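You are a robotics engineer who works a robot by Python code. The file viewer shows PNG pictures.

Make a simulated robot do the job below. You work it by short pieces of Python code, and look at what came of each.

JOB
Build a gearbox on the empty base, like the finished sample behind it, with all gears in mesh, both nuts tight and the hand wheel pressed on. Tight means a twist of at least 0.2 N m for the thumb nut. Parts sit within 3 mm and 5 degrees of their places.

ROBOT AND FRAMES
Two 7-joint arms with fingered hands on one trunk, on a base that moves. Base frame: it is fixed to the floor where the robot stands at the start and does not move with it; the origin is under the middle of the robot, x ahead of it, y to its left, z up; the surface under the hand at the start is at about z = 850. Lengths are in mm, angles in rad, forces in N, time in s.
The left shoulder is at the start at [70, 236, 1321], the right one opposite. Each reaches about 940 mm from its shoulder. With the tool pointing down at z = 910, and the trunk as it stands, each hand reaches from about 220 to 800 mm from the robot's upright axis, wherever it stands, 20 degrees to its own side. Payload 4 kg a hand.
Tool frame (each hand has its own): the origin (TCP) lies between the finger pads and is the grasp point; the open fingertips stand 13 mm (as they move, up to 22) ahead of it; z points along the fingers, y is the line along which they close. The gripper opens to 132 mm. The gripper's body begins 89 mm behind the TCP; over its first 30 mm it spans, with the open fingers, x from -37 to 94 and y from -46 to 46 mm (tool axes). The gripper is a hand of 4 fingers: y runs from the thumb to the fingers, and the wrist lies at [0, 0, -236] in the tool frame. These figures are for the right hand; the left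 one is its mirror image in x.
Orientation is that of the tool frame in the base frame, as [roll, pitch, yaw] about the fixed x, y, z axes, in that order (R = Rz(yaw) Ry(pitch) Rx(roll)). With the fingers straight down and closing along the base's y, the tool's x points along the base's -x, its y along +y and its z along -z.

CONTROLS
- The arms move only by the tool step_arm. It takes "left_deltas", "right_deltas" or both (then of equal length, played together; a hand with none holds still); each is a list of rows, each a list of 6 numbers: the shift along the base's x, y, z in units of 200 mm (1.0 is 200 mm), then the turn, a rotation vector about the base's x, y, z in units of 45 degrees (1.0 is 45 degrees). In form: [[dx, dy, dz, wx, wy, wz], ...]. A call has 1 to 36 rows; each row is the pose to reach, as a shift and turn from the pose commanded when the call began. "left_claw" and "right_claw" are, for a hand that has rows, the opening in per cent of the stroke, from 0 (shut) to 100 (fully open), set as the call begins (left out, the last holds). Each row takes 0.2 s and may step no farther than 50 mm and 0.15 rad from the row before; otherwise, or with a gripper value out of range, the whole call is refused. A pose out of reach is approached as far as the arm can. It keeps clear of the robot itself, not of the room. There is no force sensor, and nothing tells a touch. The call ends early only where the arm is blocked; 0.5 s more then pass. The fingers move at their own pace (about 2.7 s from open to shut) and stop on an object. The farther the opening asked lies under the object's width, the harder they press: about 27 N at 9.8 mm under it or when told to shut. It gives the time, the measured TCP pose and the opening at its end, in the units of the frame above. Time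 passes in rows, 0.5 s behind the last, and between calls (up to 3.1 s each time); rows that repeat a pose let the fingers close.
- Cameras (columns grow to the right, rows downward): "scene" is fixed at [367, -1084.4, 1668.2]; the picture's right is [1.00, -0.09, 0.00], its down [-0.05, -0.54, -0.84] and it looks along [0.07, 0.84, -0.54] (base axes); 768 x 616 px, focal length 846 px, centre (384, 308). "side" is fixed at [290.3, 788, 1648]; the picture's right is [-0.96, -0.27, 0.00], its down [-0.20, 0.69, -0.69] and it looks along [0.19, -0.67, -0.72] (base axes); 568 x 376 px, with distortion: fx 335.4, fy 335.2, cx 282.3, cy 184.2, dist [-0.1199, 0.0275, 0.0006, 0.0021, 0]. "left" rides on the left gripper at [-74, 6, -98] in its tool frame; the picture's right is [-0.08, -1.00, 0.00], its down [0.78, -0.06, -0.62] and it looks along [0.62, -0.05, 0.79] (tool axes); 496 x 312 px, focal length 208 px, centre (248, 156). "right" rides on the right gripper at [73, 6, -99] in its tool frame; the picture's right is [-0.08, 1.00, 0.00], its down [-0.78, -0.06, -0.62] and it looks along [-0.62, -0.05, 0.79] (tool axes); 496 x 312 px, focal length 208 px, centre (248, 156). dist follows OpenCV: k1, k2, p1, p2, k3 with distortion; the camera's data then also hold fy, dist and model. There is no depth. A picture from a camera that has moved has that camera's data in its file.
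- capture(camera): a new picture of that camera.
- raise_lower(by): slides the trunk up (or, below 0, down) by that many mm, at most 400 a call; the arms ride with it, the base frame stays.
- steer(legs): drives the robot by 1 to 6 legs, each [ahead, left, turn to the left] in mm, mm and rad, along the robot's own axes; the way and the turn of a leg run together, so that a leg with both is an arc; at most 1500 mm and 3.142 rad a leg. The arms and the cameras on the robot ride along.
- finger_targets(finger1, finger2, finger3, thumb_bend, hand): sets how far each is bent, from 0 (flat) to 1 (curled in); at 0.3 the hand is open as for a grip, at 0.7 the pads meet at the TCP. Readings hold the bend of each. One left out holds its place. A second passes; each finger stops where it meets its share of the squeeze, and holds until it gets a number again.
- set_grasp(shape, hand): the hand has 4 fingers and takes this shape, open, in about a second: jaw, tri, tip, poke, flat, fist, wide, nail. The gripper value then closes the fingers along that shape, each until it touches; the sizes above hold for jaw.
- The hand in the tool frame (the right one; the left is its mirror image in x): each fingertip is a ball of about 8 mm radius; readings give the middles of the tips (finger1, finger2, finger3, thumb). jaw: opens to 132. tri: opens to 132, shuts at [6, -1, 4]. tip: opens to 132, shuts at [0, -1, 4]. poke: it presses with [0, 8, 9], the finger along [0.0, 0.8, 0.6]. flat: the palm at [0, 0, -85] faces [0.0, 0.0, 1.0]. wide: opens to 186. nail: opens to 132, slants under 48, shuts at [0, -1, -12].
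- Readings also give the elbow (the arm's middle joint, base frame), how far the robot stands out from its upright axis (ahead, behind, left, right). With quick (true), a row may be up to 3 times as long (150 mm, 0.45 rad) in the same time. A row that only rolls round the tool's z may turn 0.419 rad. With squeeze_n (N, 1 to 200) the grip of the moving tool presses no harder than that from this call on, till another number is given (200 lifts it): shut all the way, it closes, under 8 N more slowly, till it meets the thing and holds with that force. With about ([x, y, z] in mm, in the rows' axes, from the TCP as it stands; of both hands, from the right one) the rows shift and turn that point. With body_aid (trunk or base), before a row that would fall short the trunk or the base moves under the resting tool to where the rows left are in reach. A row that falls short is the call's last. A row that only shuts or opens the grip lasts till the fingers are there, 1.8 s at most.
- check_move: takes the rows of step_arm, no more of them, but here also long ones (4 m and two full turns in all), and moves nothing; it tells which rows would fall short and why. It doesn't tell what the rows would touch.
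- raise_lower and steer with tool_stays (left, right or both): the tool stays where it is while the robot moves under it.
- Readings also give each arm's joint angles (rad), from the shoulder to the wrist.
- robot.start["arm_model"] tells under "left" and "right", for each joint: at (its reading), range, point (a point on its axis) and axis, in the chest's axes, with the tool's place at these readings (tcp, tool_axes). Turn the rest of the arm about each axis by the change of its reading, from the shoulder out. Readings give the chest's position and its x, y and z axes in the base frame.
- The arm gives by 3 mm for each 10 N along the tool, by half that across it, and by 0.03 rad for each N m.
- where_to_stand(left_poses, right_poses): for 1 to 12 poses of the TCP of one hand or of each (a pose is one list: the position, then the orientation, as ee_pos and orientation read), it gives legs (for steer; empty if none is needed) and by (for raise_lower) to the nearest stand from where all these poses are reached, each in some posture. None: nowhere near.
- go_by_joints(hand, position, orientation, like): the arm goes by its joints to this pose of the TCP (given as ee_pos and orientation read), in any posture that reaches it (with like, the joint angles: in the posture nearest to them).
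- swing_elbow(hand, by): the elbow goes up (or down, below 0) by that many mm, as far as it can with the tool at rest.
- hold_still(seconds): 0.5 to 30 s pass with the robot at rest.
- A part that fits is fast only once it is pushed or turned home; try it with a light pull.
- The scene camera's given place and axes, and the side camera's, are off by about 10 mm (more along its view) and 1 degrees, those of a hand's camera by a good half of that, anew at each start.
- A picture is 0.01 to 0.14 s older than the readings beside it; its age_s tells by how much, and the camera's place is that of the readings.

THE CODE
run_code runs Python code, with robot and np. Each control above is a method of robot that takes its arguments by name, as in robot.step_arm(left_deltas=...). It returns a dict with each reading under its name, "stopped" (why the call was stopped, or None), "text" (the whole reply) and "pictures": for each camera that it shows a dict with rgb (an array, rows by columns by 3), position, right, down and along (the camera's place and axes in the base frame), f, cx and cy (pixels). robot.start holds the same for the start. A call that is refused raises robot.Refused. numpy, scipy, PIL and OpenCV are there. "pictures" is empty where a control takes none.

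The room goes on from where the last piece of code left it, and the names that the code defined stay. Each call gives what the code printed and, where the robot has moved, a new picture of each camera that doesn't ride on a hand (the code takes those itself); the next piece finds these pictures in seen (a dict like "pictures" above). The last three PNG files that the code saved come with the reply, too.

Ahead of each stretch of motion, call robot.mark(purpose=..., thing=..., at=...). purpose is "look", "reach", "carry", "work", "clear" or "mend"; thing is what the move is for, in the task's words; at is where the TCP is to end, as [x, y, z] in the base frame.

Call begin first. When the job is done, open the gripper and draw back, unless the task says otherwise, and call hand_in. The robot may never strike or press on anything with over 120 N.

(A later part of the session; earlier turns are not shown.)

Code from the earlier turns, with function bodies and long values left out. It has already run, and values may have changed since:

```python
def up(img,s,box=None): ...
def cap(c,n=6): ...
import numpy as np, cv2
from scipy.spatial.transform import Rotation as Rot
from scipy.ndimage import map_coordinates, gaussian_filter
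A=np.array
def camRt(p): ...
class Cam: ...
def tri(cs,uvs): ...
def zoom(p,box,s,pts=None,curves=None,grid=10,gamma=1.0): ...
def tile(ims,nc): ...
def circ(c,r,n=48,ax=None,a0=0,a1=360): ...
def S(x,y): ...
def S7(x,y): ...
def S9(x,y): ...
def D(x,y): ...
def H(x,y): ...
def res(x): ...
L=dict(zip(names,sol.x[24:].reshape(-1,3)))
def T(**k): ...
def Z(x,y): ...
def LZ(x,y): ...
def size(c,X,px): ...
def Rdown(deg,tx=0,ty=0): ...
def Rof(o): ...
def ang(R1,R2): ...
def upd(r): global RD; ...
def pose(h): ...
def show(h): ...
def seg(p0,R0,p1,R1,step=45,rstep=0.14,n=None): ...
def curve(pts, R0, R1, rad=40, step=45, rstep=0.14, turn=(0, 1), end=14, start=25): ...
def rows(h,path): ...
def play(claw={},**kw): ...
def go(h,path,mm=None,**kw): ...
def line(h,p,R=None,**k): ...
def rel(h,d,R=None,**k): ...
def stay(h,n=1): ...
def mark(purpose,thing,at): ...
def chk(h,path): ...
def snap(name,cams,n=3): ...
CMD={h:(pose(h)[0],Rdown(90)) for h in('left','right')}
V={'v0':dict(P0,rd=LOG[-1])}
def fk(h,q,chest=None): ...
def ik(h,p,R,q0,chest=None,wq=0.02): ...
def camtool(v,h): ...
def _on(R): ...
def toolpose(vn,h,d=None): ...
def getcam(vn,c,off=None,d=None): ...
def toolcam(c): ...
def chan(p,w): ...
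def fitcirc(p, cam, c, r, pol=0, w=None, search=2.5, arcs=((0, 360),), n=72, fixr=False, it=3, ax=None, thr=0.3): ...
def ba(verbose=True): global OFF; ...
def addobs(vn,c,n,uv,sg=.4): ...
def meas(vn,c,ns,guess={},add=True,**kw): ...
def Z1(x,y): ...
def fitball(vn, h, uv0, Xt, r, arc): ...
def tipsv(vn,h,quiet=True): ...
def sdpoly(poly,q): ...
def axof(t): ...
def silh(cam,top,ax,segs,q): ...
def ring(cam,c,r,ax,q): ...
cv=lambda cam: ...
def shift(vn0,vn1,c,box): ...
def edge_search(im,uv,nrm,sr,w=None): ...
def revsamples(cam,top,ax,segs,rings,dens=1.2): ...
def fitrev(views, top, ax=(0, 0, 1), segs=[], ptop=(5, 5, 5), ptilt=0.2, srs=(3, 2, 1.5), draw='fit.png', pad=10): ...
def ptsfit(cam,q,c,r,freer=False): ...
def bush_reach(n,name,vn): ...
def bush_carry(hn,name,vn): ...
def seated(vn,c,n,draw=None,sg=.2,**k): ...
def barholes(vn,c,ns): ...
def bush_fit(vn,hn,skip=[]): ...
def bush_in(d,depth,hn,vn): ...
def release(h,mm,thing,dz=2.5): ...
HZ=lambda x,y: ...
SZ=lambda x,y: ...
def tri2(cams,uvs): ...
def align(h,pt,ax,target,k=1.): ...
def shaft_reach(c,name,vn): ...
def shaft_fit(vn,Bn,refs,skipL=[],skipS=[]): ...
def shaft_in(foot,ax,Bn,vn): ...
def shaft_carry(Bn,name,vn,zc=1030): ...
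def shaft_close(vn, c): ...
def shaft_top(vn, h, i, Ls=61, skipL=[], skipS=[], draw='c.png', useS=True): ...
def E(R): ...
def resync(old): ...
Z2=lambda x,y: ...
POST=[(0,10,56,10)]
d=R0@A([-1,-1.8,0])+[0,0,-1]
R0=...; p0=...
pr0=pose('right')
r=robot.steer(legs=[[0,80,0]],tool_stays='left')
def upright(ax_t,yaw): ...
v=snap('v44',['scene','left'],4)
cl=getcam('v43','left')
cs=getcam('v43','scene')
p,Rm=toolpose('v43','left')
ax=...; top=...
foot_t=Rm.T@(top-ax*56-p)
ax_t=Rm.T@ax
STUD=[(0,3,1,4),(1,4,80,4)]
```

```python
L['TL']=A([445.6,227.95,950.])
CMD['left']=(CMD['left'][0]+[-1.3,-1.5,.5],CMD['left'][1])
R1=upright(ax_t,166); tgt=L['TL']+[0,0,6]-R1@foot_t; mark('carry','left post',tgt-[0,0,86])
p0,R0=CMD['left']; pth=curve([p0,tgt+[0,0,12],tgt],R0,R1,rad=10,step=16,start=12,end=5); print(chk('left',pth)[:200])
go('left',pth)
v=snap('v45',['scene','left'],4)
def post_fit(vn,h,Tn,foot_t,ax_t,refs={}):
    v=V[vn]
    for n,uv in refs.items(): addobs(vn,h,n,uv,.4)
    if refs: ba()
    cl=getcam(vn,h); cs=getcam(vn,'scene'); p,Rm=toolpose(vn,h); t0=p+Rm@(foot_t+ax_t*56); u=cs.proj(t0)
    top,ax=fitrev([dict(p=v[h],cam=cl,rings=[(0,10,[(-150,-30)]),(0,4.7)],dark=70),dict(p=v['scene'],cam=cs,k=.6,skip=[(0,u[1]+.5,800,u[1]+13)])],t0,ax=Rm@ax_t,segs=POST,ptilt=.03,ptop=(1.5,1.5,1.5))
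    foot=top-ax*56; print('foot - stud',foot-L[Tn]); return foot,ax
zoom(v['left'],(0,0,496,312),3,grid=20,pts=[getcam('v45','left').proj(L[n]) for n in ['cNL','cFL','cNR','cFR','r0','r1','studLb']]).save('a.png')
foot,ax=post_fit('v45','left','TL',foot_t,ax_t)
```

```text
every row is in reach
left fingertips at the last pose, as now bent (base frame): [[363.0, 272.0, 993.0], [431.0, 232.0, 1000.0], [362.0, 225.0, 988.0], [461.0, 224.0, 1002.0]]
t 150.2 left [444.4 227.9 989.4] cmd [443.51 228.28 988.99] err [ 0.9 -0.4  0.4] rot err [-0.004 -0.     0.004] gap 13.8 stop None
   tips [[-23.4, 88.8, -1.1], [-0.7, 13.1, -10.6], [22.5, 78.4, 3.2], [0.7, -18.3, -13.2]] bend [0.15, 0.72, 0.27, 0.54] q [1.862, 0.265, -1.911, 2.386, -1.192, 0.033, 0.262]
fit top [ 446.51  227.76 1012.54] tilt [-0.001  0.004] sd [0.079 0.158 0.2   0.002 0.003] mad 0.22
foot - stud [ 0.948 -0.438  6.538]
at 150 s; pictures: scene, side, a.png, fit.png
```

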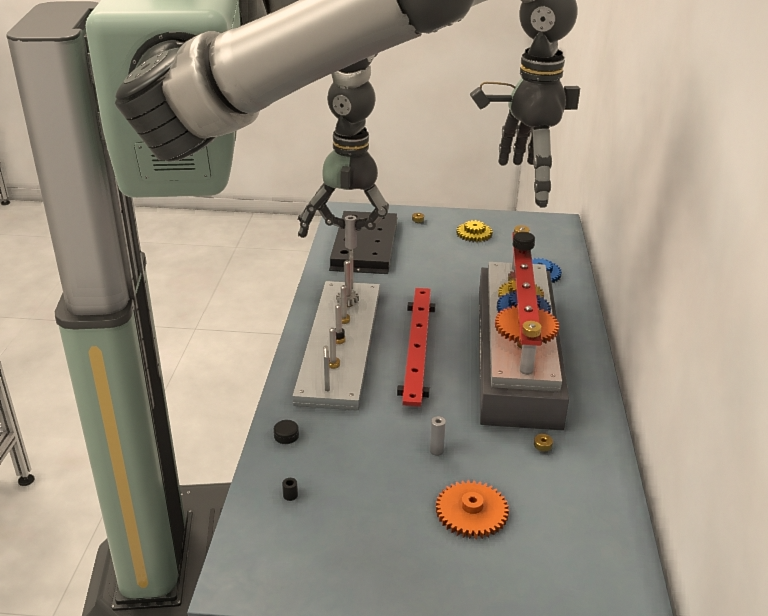

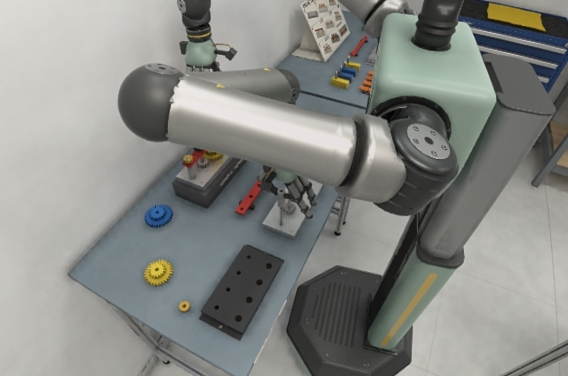

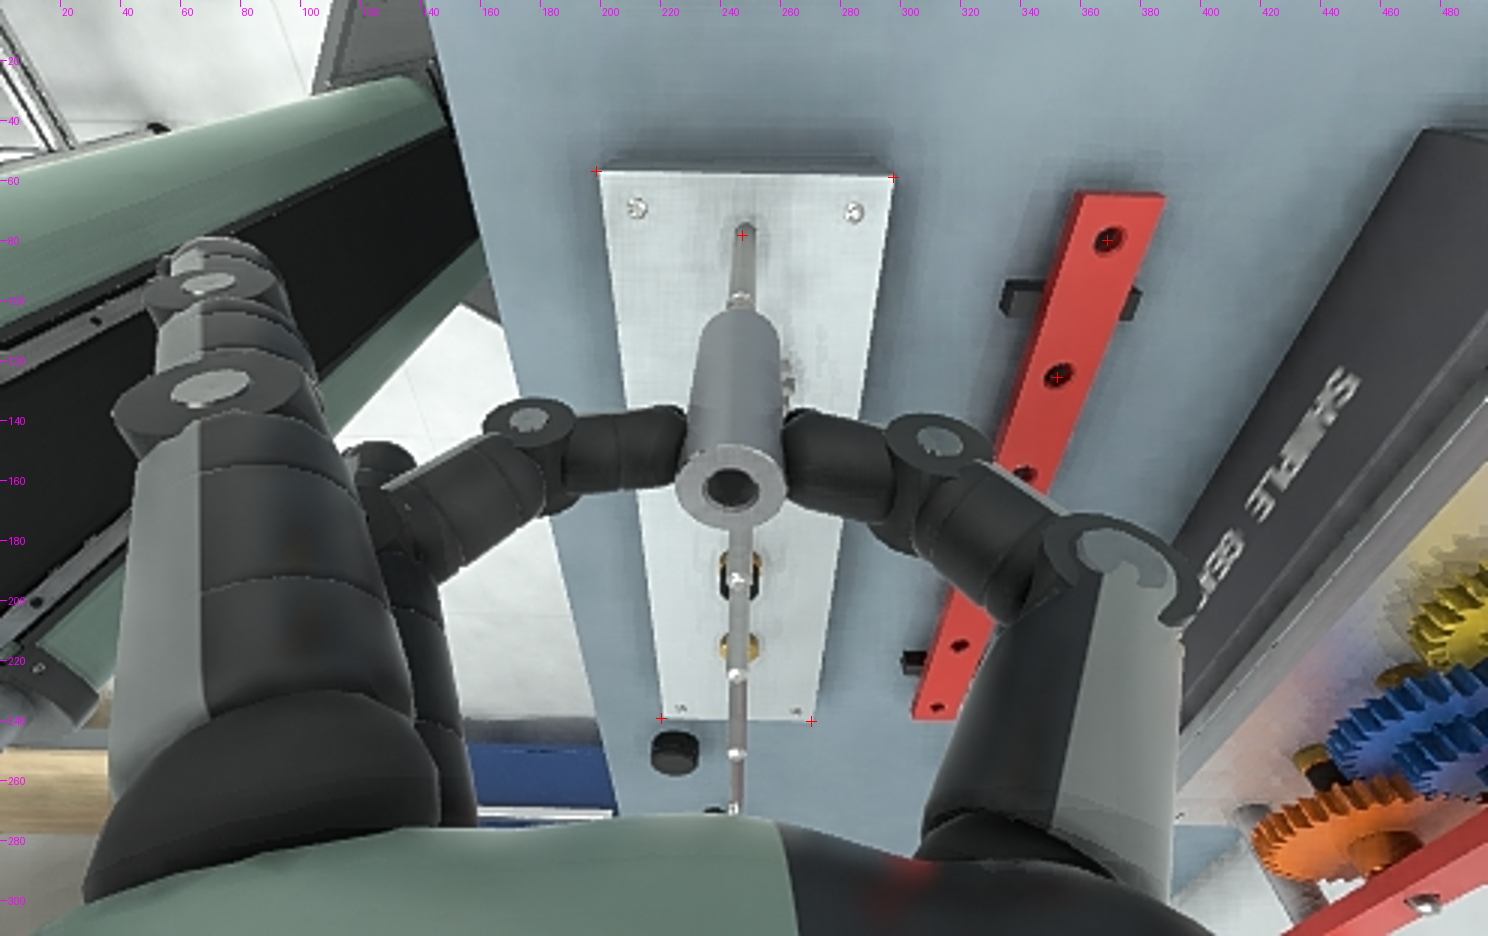

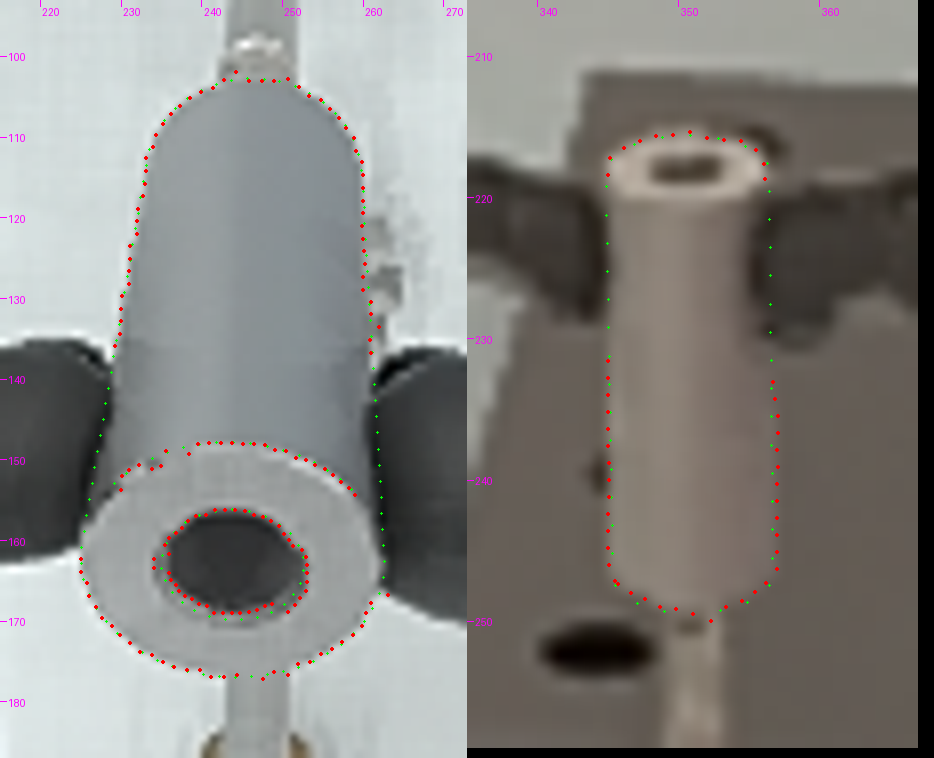

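```python
def thread_on(h,d,first,total,tol=2.2):
    p0,R=CMD[h]; d=A([*d,0.]); e0=(pose(h)[0]-p0)[2]
    go(h,[(p0+d+[0,0,-z],R) for z in first])
    if (pose(h)[0]-CMD[h][0])[2]-max(e0,0)>tol: print('BLOCKED'); return False
    go(h,curve([CMD[h][0],p0+d+[0,0,-total]],R,R,step=16,start=10,end=4)); return True
ok=thread_on('left',[-.25,.3],(3,5.5,8,11,16),87)
v=snap('v46',['left','scene'],2); u=cs.proj(L['studLb']); tile([zoom(v['left'],(190,80,310,220),6,gamma=.8),zoom(v['scene'],(u[0]-25,u[1]-50,u[0]+25,u[1]+15),13,gamma=.8)],2).save('b.png')
```

```text
t 151.5 left [443.3 229.2 973.9] cmd [443.26 228.58 972.99] err [0.  0.6 0.9] rot err [-0.005  0.002  0.004] gap 13.8 stop None
   tips [[-23.4, 88.8, -1.1], [-0.7, 13.1, -10.6], [22.5, 78.4, 3.2], [0.7, -18.3, -13.2]] bend [0.15, 0.72, 0.27, 0.54] q [1.826, 0.258, -1.943, 2.37, -1.187, -0.014, 0.246]
t 153.0 left [442.8 230.1 902. ] cmd [443.26 228.58 901.99] err [-0.5  1.5  0. ] rot err [-0.005  0.001  0.002] gap 13.7 stop None
   tips [[-23.4, 88.8, -1.1], [-0.7, 13.1, -10.6], [22.5, 78.4, 3.2], [0.7, -18.3, -13.2]] bend [0.15, 0.73, 0.27, 0.54] q [1.665, 0.218, -2.066, 2.262, -1.143, -0.199, 0.159]
at 153 s; pictures: scene, side, b.png
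```

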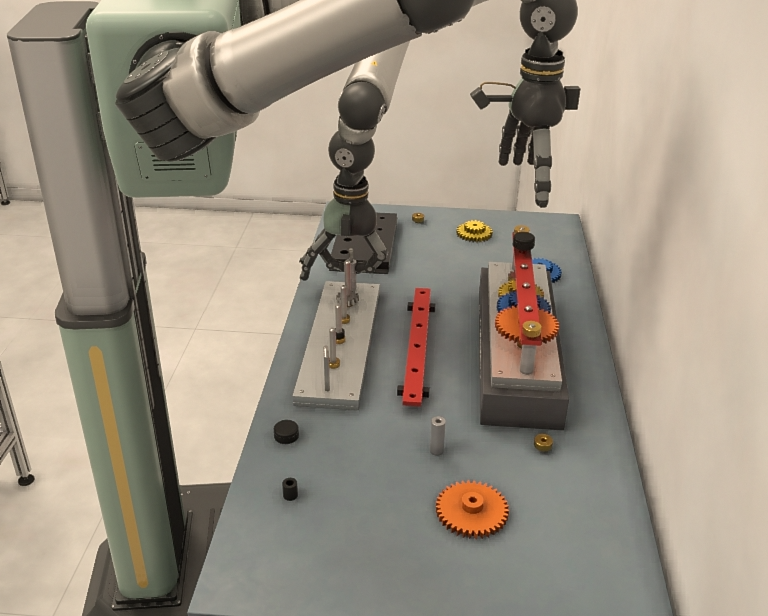

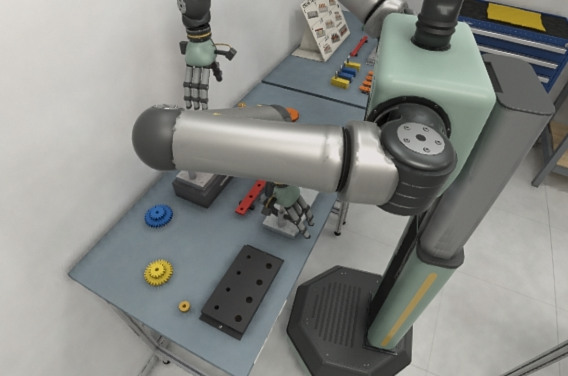

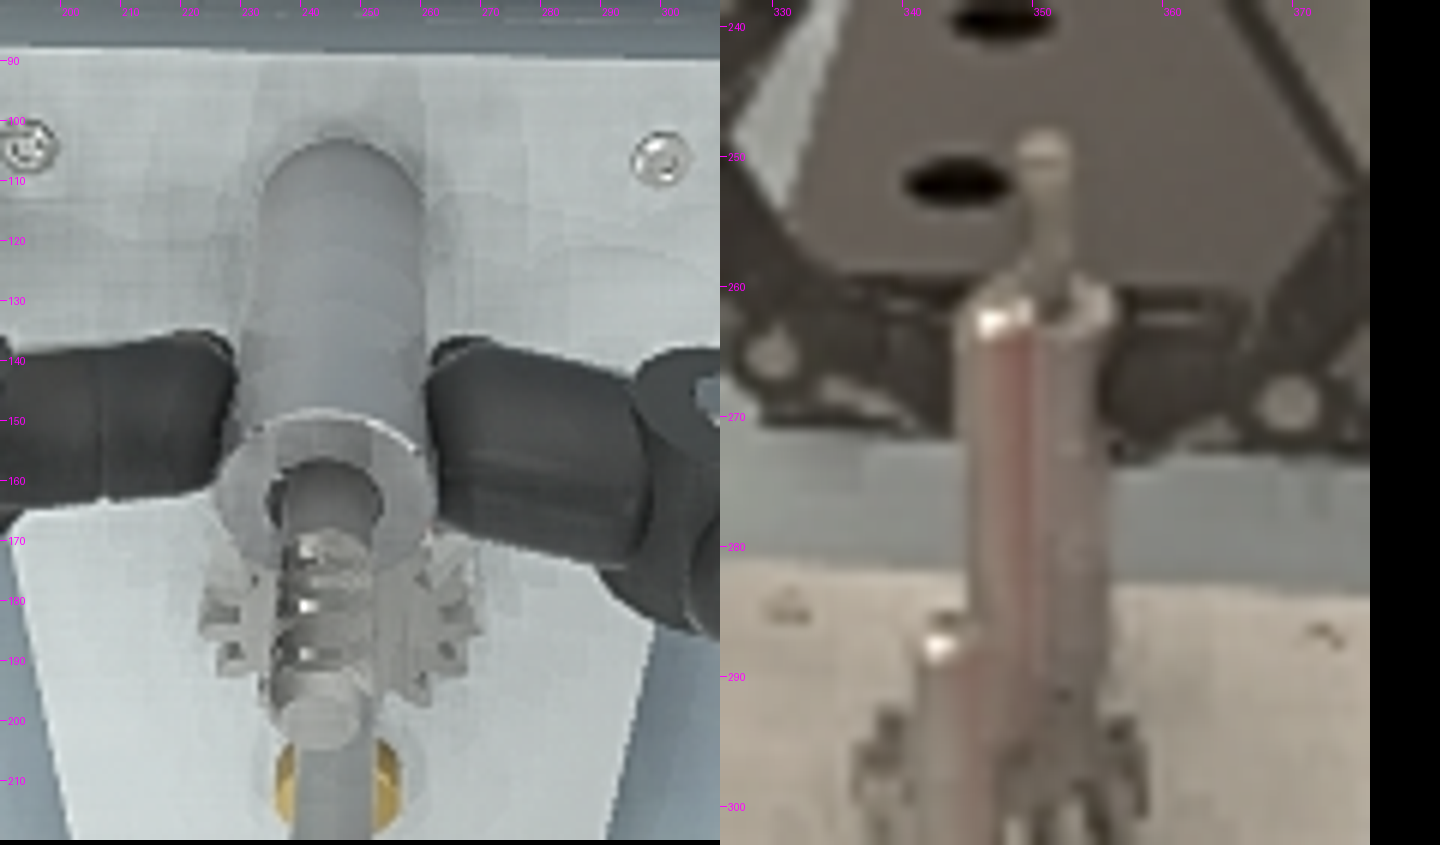

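```python
release('left',33,'left post',0)
p0,R0=CMD['left']; R1=Rdown(166); g=L['yellow']-R1@A([0,-1,0]); g[2]=895; mark('reach','yellow gear',[g[0],g[1],866])
pth=curve([p0,[p0[0],p0[1],985],[g[0],g[1],975],g],R0,R1,rad=[25,60],step=42,start=12,end=7,turn=(.2,.6)); print(chk('left',pth)[:100])
go('left',pth,mm=56)
v=snap('v47',['left','scene'],4); cl=getcam('v47','left')
zoom(v['left'],(100,30,400,230),5,grid=10,gamma=.9,curves=[cl.proj(circ(L['yellow'],22.5)),cl.proj(circ(L['yellow']-[0,0,12],37.5,90))]).save('a.png')
```

```text
every row is in reach
left fingertips at the last pose, as now bent (base frame): [[627.0, 505.0, 90
t 158.8 left [716.3 459.9 897.2] cmd [716.94 458.41 895.  ] err [-0.6  1.5  2.2] rot err [ 0.001  0.001 -0.001] gap 53.4 stop None
   tips [[-22.9, 102.6, -13.3], [0.2, 36.5, -6.0], [23.3, 97.2, -8.5], [0.0, -36.6, -8.0]] bend [0.01, 0.55, 0.04, 0.42] q [1.709, 0.653, -2.173, 1.48, -1.063, 0.15, -0.983]
at 159 s; pictures: scene, side, a.png
```

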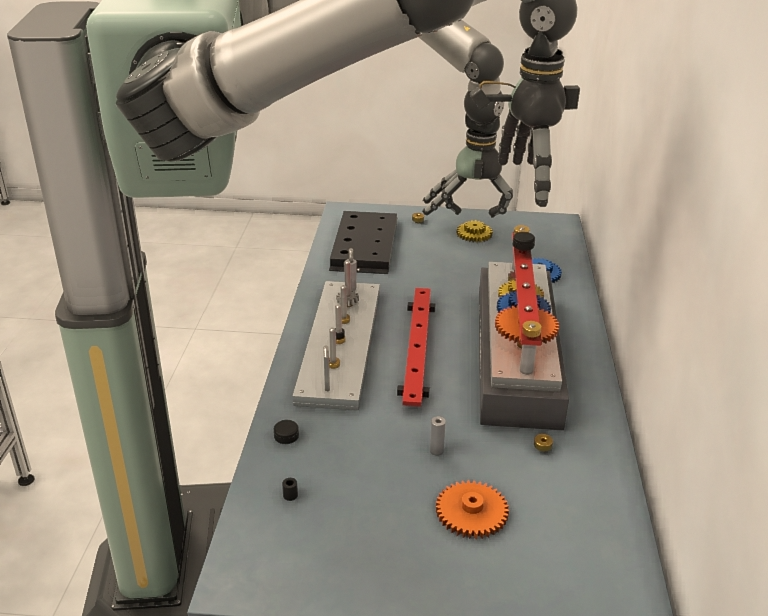

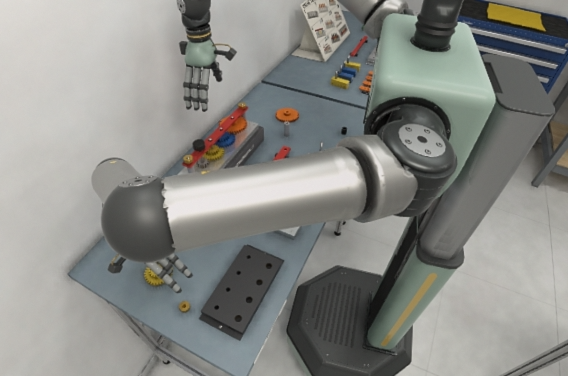

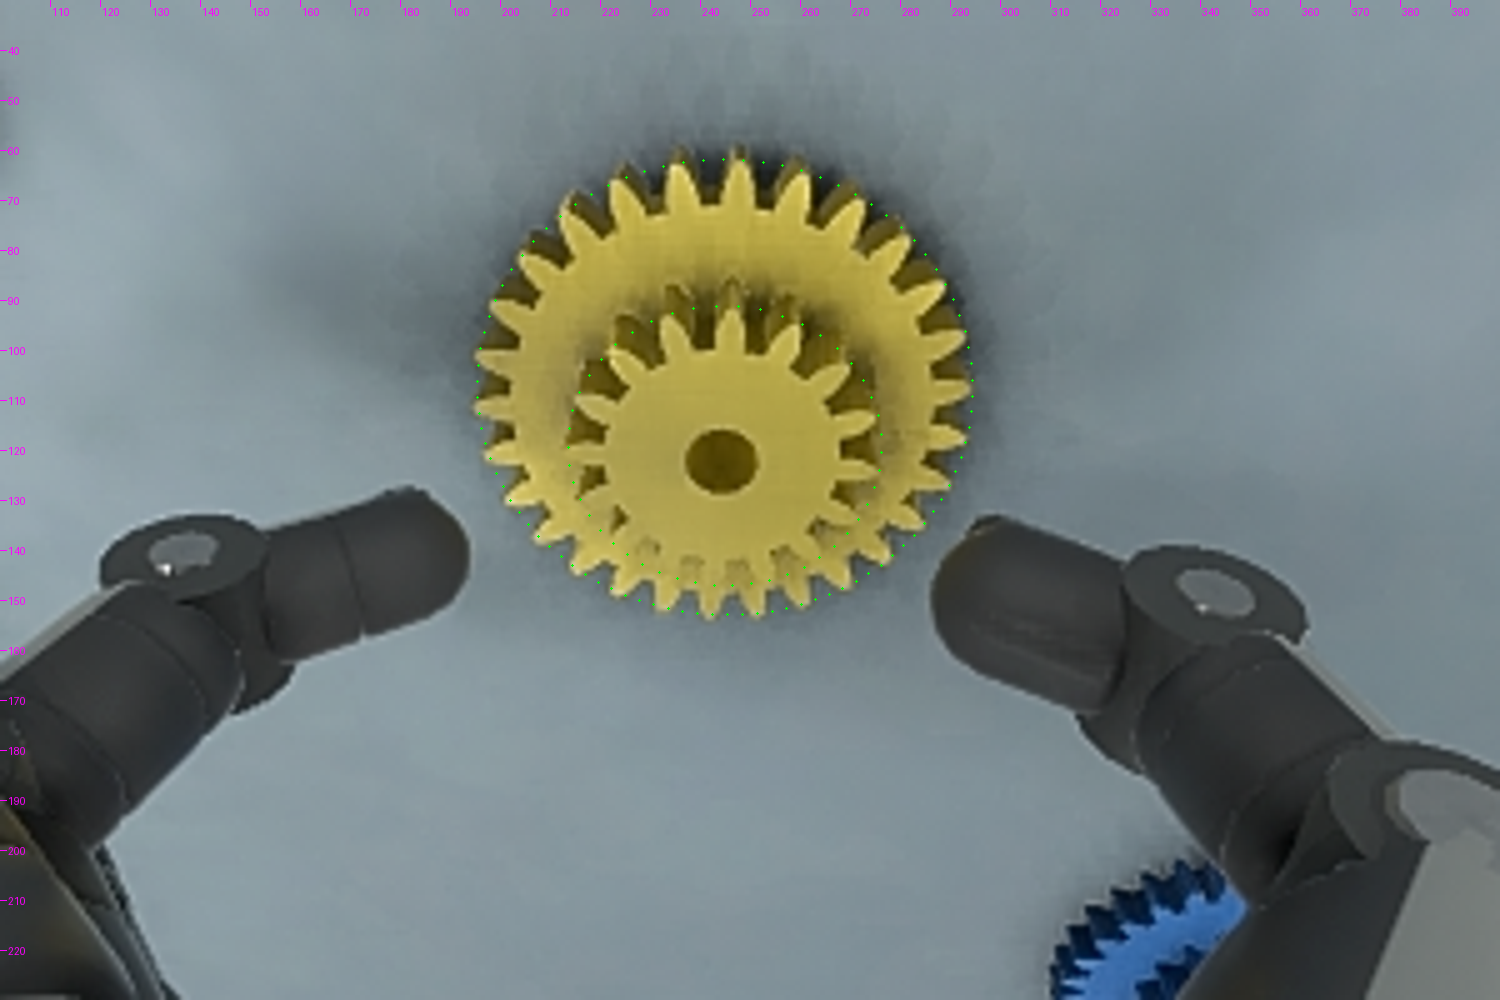

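```python
lib6=r'''
def phase(p,cam,c,r,N=None,ax=None,arcs=((0,360),),w=None,sign=1):
    # world angle (deg) of a tooth's middle, from the brightness along a circle in the gear's top face
    a=np.arange(0,360,.25); k=np.zeros(len(a),bool)
    for a0,a1 in arcs: k|=((a-a0)%360)<=(a1-a0)
    im=chan(p,w); I=0
    for dr in(-.6,0,.6):
        uv=cam.proj(circ(c,r+dr,len(a),ax))-.5; I=I+map_coordinates(im,[uv[:,1],uv[:,0]],order=1,mode='nearest')
        k&=(uv[:,0]>0)&(uv[:,1]>0)&(uv[:,0]<im.shape[1]-1)&(uv[:,1]<im.shape[0]-1)
    def F(n):
        sm=360/n/.25*.6; m=gaussian_filter(I*k,sm,mode='wrap')/np.maximum(gaussian_filter(k*1.,sm,mode='wrap'),1e-6)
        return (sign*(I-m)*np.exp(1j*n*np.radians(a)))[k].mean()
    if N is None:
        sp={n:abs(F(n)) for n in range(10,46)}; b=sorted(sp,key=sp.get)[::-1][:3]; print('teeth',[(n,round(sp[n],1)) for n in b]); N=b[0]
    f=F(N); return N,np.degrees(np.angle(f))/N%(360/N),abs(f)
def teeth(c,N,ph,ax=None,m=2.5,rr=(-.5,0,.5,1)):
    out=[]
    for t in rr: out.append(circ(c,m*(N/2+t),N,ax,ph,ph+360))
    return np.concatenate(out)
'''
open('lib6.py','w').write(lib6); exec(lib6)
def circ(c,r,n=48,ax=None,a0=0,a1=360):
    a=np.radians(np.linspace(a0,a1,n,endpoint=(a1-a0)<359.99)); P=np.stack([np.cos(a),np.sin(a),0*a],1)*r
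    if ax is not None:
        ax=A(ax,float)/np.linalg.norm(ax); v=np.cross([0,0,1],ax); sn=np.linalg.norm(v)
        if sn>1e-9: P=P@Rot.from_rotvec(v/sn*np.arctan2(sn,ax[2])).as_matrix().T
    return P+A(c,float)
pl=V['v47']['left']; f=fitcirc(pl,cl,L['yellow'],5.3,1,None,search=2); cy=f['c']; print(cy,f['r'],f['mad'])
Ns,phs,_=phase(pl,cl,cy,20); Nb,phb,_=phase(pl,cl,cy-[0,0,12],35); print(Ns,phs,Nb,phb)
zoom(pl,(185,50,305,165),10,curves=[cl.proj(teeth(cy,Ns,phs)),cl.proj(teeth(cy-[0,0,12],Nb,phb))]).save('a.png')
p,Rm=toolpose('v47','left'); print(Rm.T@(cy-p))
```

```text
[717.319 457.689 872.061] 5.222849762017034 0.05206427682042447
teeth [(16, np.float64(54.1)), (15, np.float64(22.5)), (17, np.float64(18.2))]
teeth [(28, np.float64(70.0)), (29, np.float64(13.5)), (27, np.float64(12.3))]
16 8.41370448070049 28 11.577672422619306
[ 1.923 -1.565 25.135]
at 159 s; pictures: a.png
```

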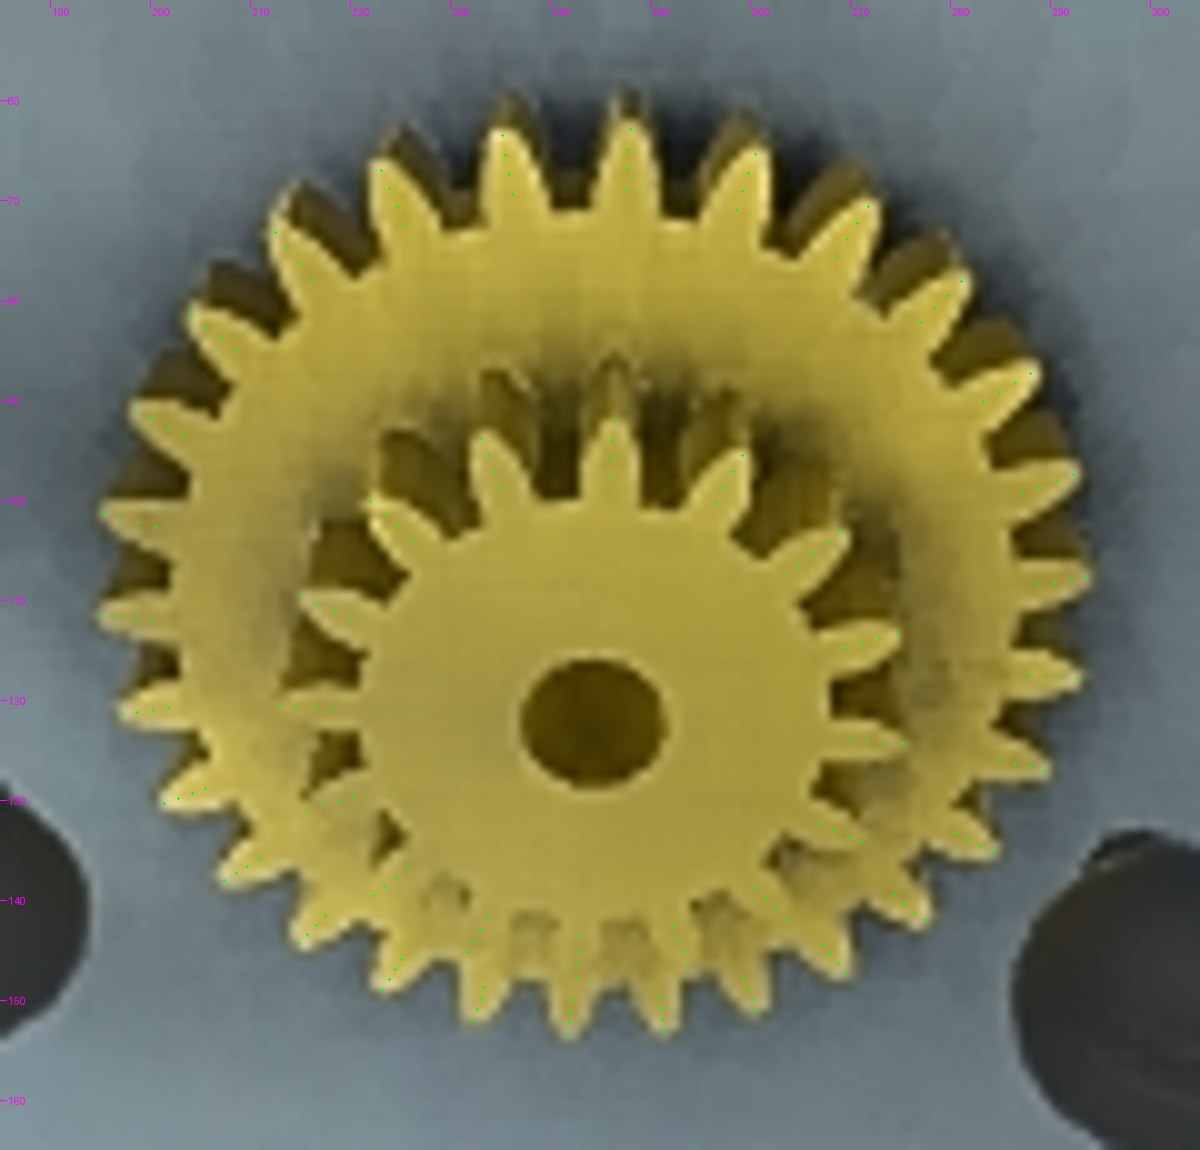

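```python
p0,R0=CMD['left']; R1=Rdown(177.2); g=cy-R1@A([0,-1,0]); g[2]=865.8; g[:2]-=0.4*(pose('left')[0]-p0)[:2]
go('left',curve([p0,g+[0,0,12],g],R0,R1,rad=10,step=11,start=10,end=4,turn=(0,.55)))
v=snap('v48',['left'],2); cl=getcam('v48','left'); p,Rm=toolpose('v48','left')
f=fitcirc(v['left'],cl,cy,5.25,1,None,search=2); print(Rm.T@(f['c']-p))
zoom(v['left'],(150,70,340,200),6,gamma=.9).save('a.png')
```

```text
t 160.1 left [717.8 457.5 866.9] cmd [716.58 457.14 865.8 ] err [1.2 0.4 1.1] rot err [-0.002  0.002  0.003] gap 53.4 stop None
   tips [[-22.9, 102.6, -13.3], [0.2, 36.5, -6.0], [23.3, 97.2, -8.5], [0.0, -36.6, -8.0]] bend [0.01, 0.55, 0.04, 0.42] q [1.627, 0.642, -2.14, 1.429, -1.042, 0.115, -0.813]
[-0.318 -1.083 -5.163]
at 160 s; pictures: scene, side, a.png
```

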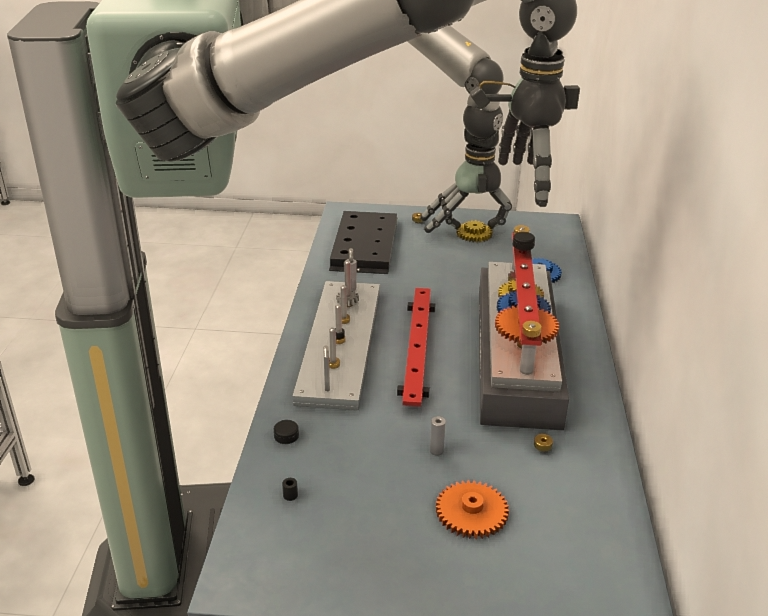

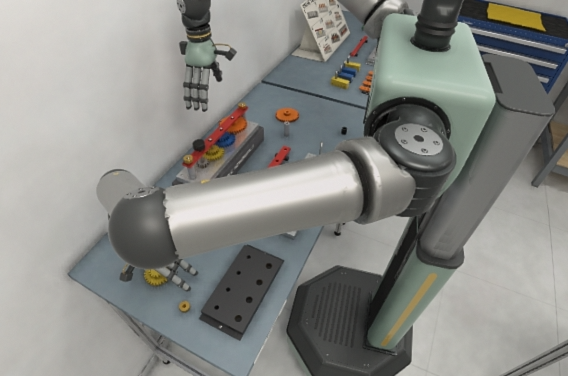

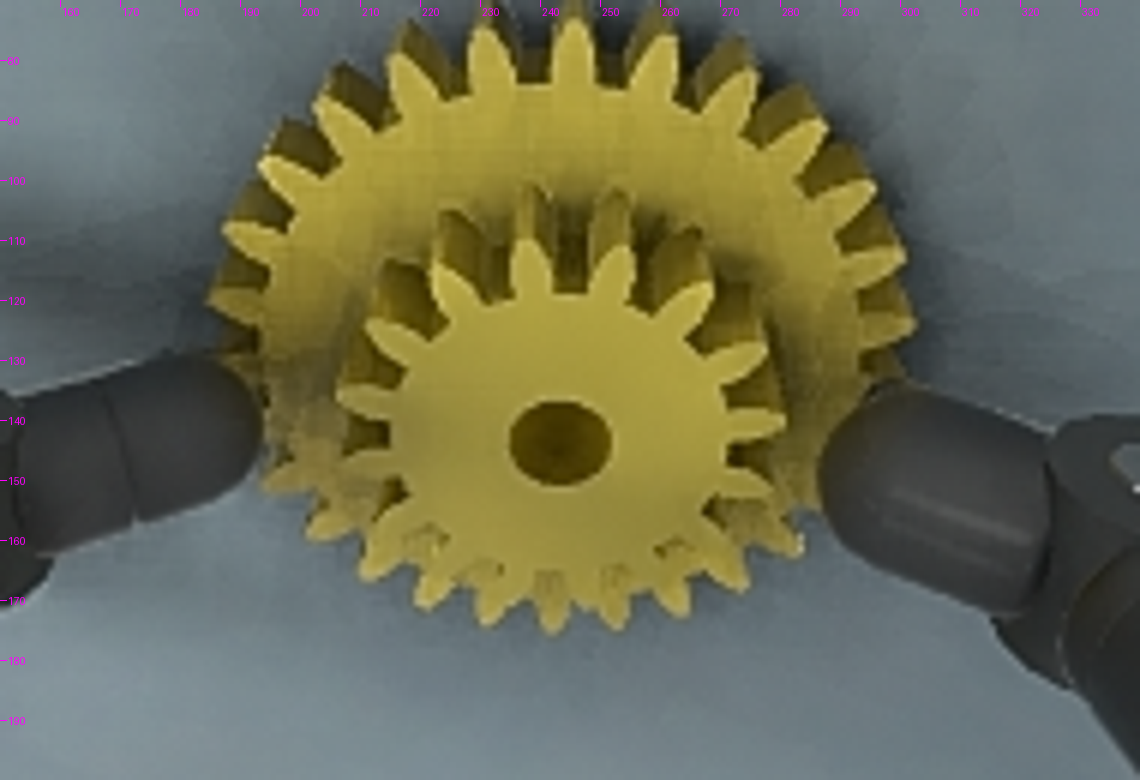

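```python
p0,R0=CMD['left']
go('left',[(p0+[0,0,z],R0) for z in (-.5,-1.3,-1.6,-1.6,-1.6)],mm=0,squeeze_n=14)
v=snap('v49',['left','scene'],2); u=cs.proj(cy)
zoom(v['left'],(150,70,340,200),6,gamma=.8).save('a.png'); zoom(v['scene'],(u[0]-55,u[1]-30,u[0]+45,u[1]+22),11,gamma=.8).save('b.png')
```

```text
t 162.6 left [717.5 457.2 866.7] cmd [716.58 457.14 864.2 ] err [0.9 0.1 2.5] rot err [-0.002  0.001  0.003] gap 35.1 stop None
   tips [[-22.8, 83.7, 2.0], [0.3, 25.3, -10.9], [23.4, 82.5, 0.7], [0.5, -29.9, -11.9]] bend [0.2, 0.64, 0.21, 0.44] q [1.625, 0.642, -2.14, 1.429, -1.042, 0.113, -0.813]
at 163 s; pictures: scene, side, a.png, b.png
```

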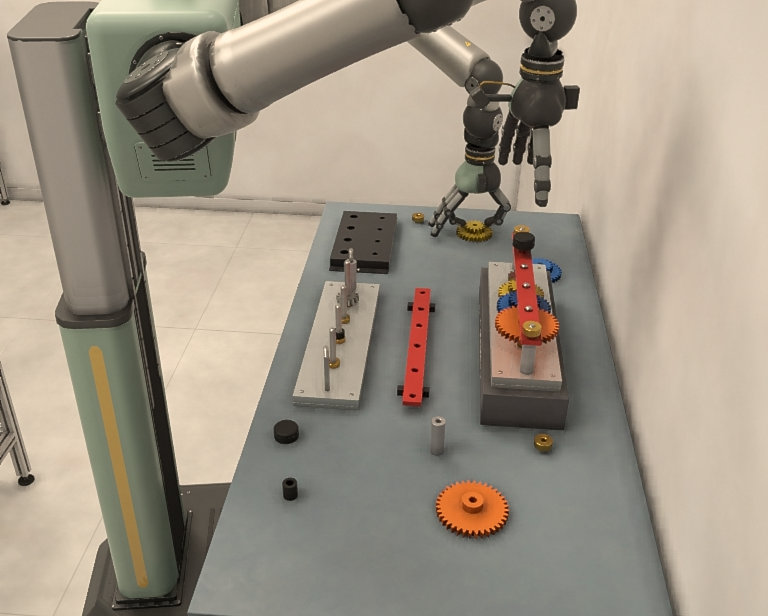

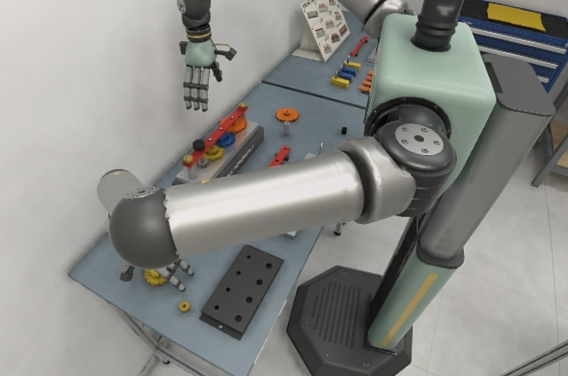

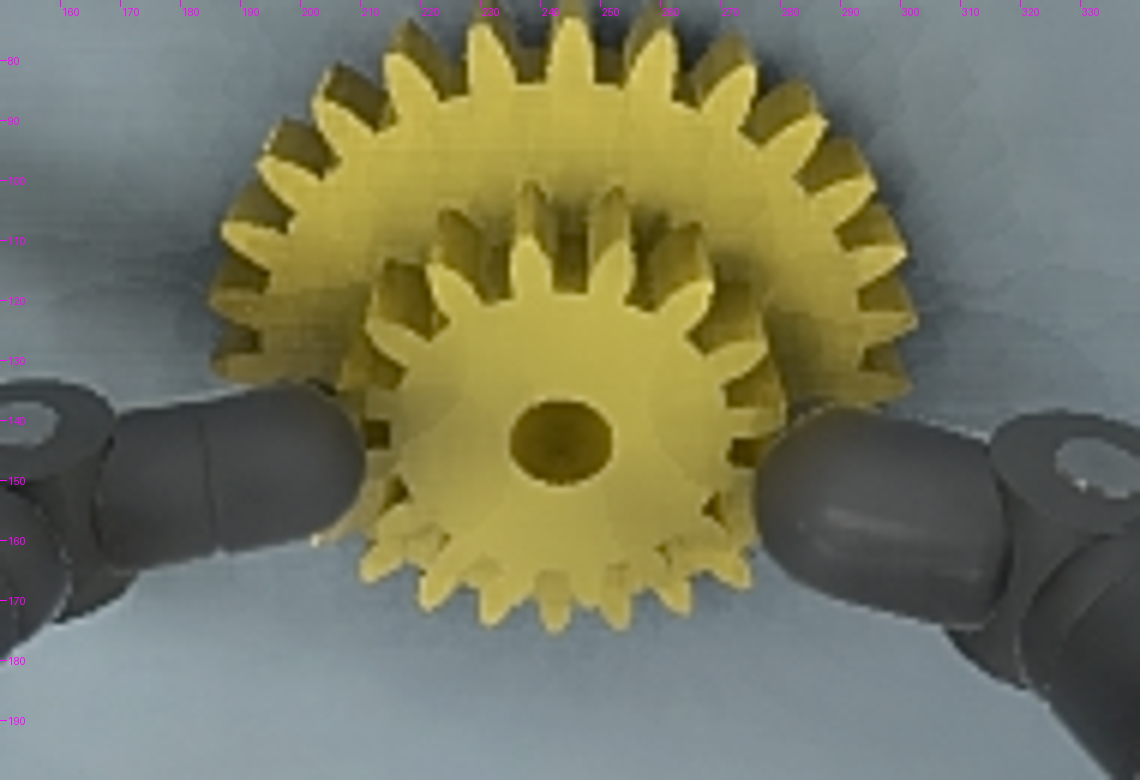

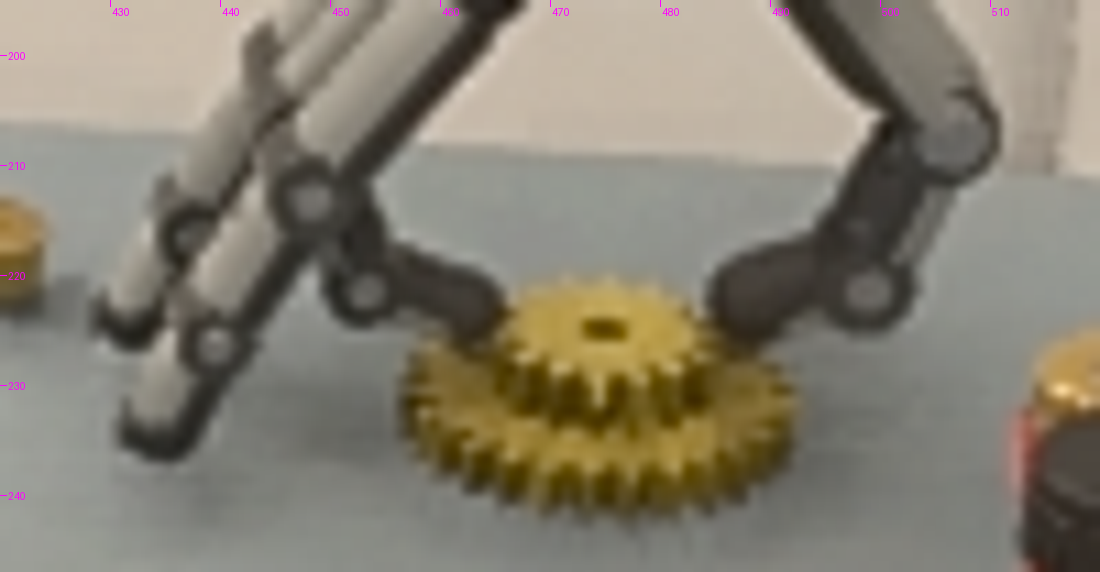

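```python
c27=getcam('v27','left'); Np,php,amp=phase(V['v27']['left'],c27,L['B1']+[0,0,10],17.8,14,arcs=[(-70,40)]); print(php,amp)
c40=getcam('v40','left'); print(phase(V['v40']['left'],c40,L['B1']+[0,0,10],17.8,14,arcs=[(-70,150)]))
tile([zoom(V['v27']['left'],(210,0,290,65),9,curves=[c27.proj(teeth(L['B1']+[0,0,10],14,php))]),zoom(V['v46']['left'],(210,150,290,215),9,curves=[getcam('v46','left').proj(teeth(L['B1']+[0,0,10],14,php))])],2).save('c.png')
def meshphase(ph1,N1,c1,N2,c2):
    th=np.degrees(np.arctan2(*(c1-c2)[1::-1])); a1=(ph1-(th+180))%(360/N1); return (th-a1*N1/N2+180/N2)%(360/N2)
def wrap(a,per): return (a+per/2)%per-per/2
ph2=meshphase(php,14,L['B1'],28,L['B2']); yaw=177.2+(ph2-phb); yaw=168+wrap(yaw-168,360/28); print(ph2,yaw)
p0,R0=CMD['left']; R1=Rdown(yaw); tgt=L['T2']+[0,0,8]-R1@A([-.3,-1.5,17.5]); mark('carry','yellow gear',tgt-[0,0,69])
go('left',[(p0+[0,0,z],R0) for z in (4,10,18,28)])
v=snap('v50',['left','scene'],2); u=cs.proj(cy)
zoom(v['left'],(150,60,340,200),6,gamma=.8).save('a.png'); zoom(v['scene'],(u[0]-55,u[1]-40,u[0]+45,u[1]+12),11,gamma=.8).save('b.png')
```

```text
15.630917103303522 51.326220073060604
(14, np.float64(13.073609330435747), np.float64(3.9168324553855496))
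1.9444294290361839 167.56675700641688
t 163.8 left [716.6 457.4 893.5] cmd [716.58 457.14 892.2 ] err [0.  0.3 1.3] rot err [-0.002  0.001  0.003] gap 35.0 stop None
   tips [[-22.8, 79.0, 4.4], [0.3, 25.3, -10.9], [22.7, 78.8, 4.0], [0.5, -29.9, -11.9]] bend [0.26, 0.64, 0.25, 0.44] q [1.674, 0.663, -2.122, 1.47, -1.089, 0.127, -0.803]
at 164 s; pictures: scene, side, c.png, a.png, b.png
```

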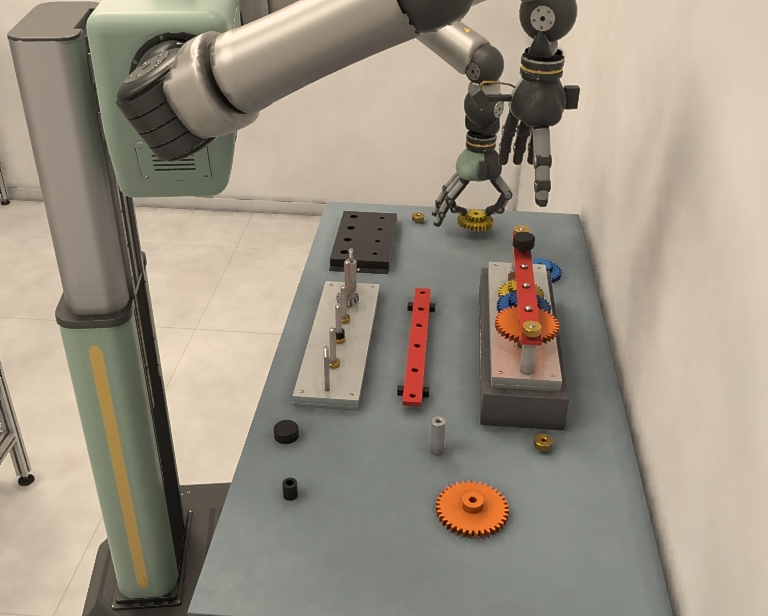

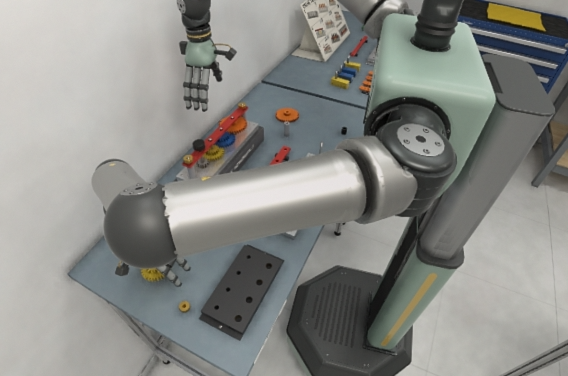

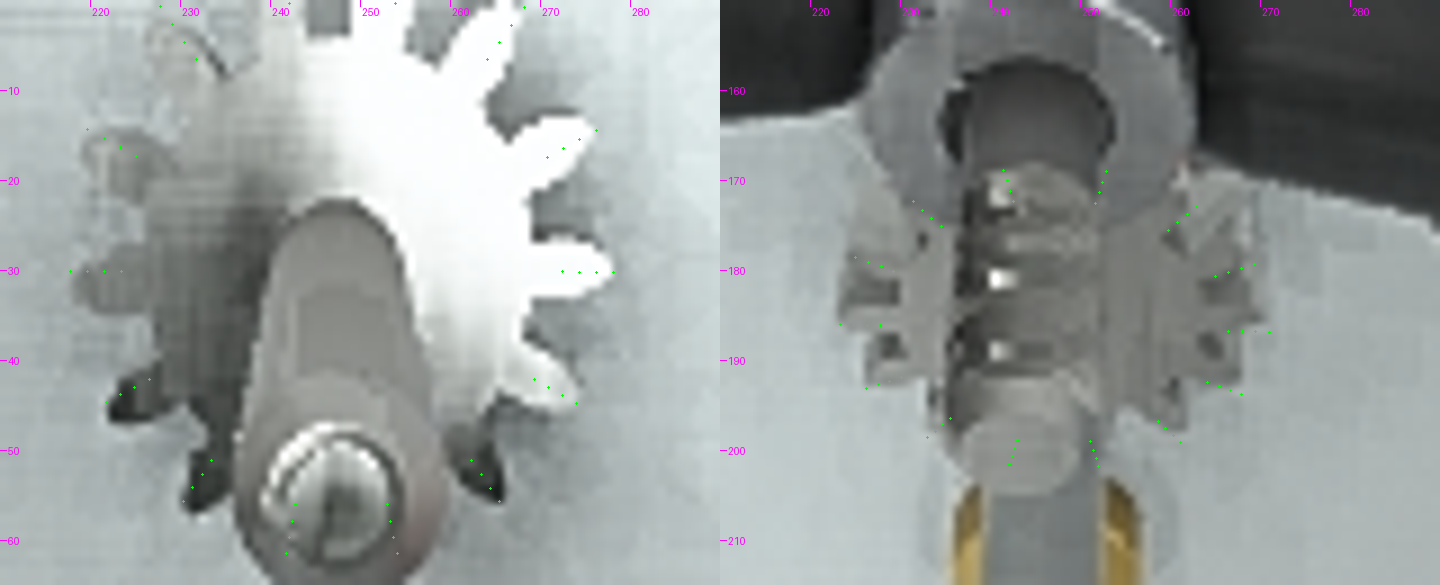

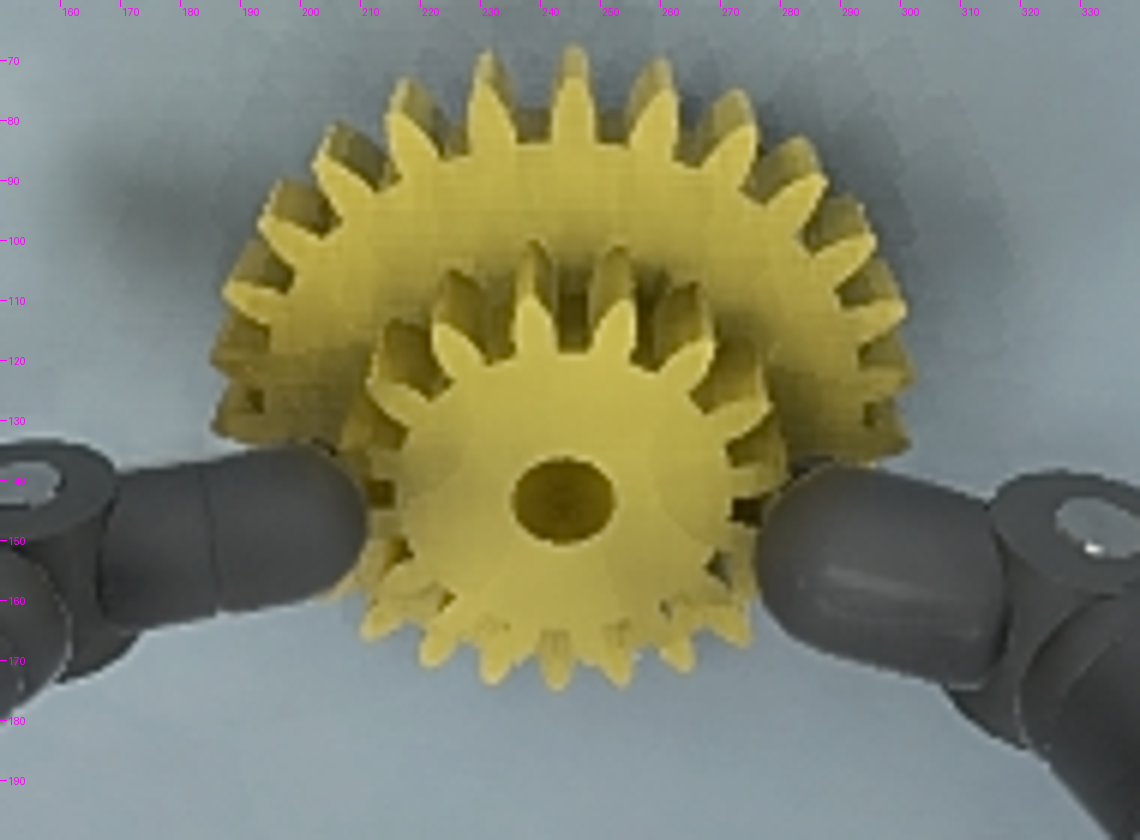

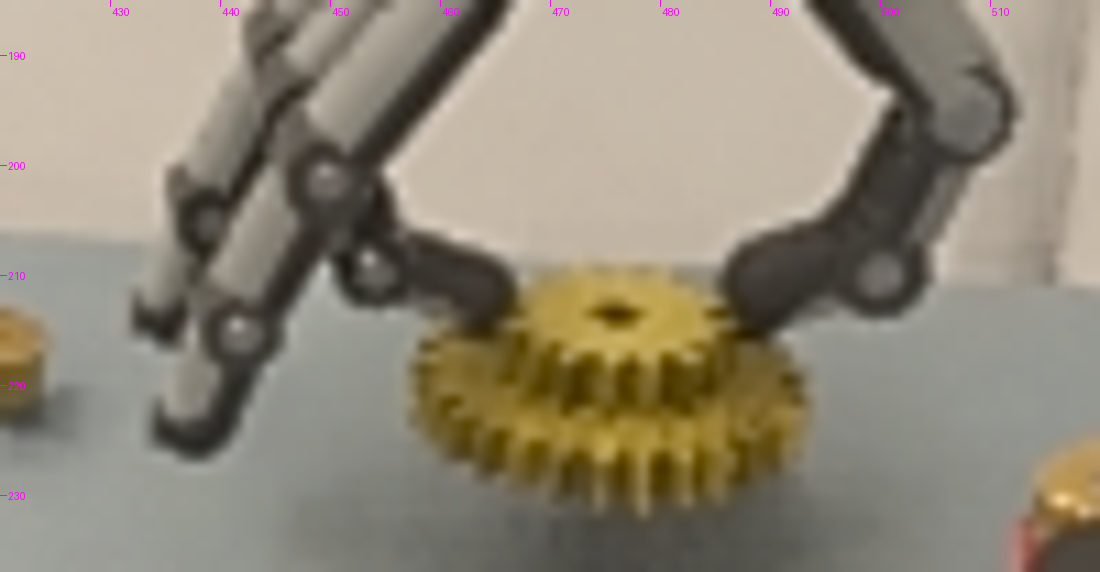

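```python
php=16.7; ph2=meshphase(php,14,L['B1'],28,L['B2']); yaw=177.2+(ph2-phb); yaw=168+wrap(yaw-168,360/28); R1=Rdown(yaw)
p0,R0=CMD['left']; tgt=L['T2']+[0,0,8]-R1@A([-.3,-1.5,17.5])
pth=curve([p0,[p0[0]-10,p0[1]-10,1005],[tgt[0],tgt[1],1005],tgt],R0,R1,rad=[70,22],step=38,start=16,end=7,turn=(.2,.8)); t=chk('left',pth); print(t[:100])
if t.startswith('every'):
    go('left',pth)
    v=snap('v51',['scene','left'],4); u=getcam('v51','scene').proj(L['T2'])
    zoom(v['left'],(0,0,496,312),3,grid=20).save('a.png'); zoom(v['scene'],(u[0]-40,u[1]-40,u[0]+40,u[1]+45),12,grid=5,gamma=.8).save('b.png')
```

```text
every row is in reach
left fingertips at the last pose, as now bent (base frame): [[353.0, 163.0, 96
t 168.4 left [425.5 124.6 965.7] cmd [425.1  122.71 964.48] err [0.4 1.9 1.2] rot err [-0.     0.004  0.004] gap 34.5 stop None
   tips [[-22.4, 78.8, 3.7], [0.3, 25.3, -10.9], [22.7, 78.8, 4.0], [0.5, -29.9, -11.9]] bend [0.26, 0.64, 0.25, 0.44] q [1.775, -0.063, -1.868, 2.162, -1.203, 0.002, 0.401]
at 168 s; pictures: scene, side, a.png, b.png
```

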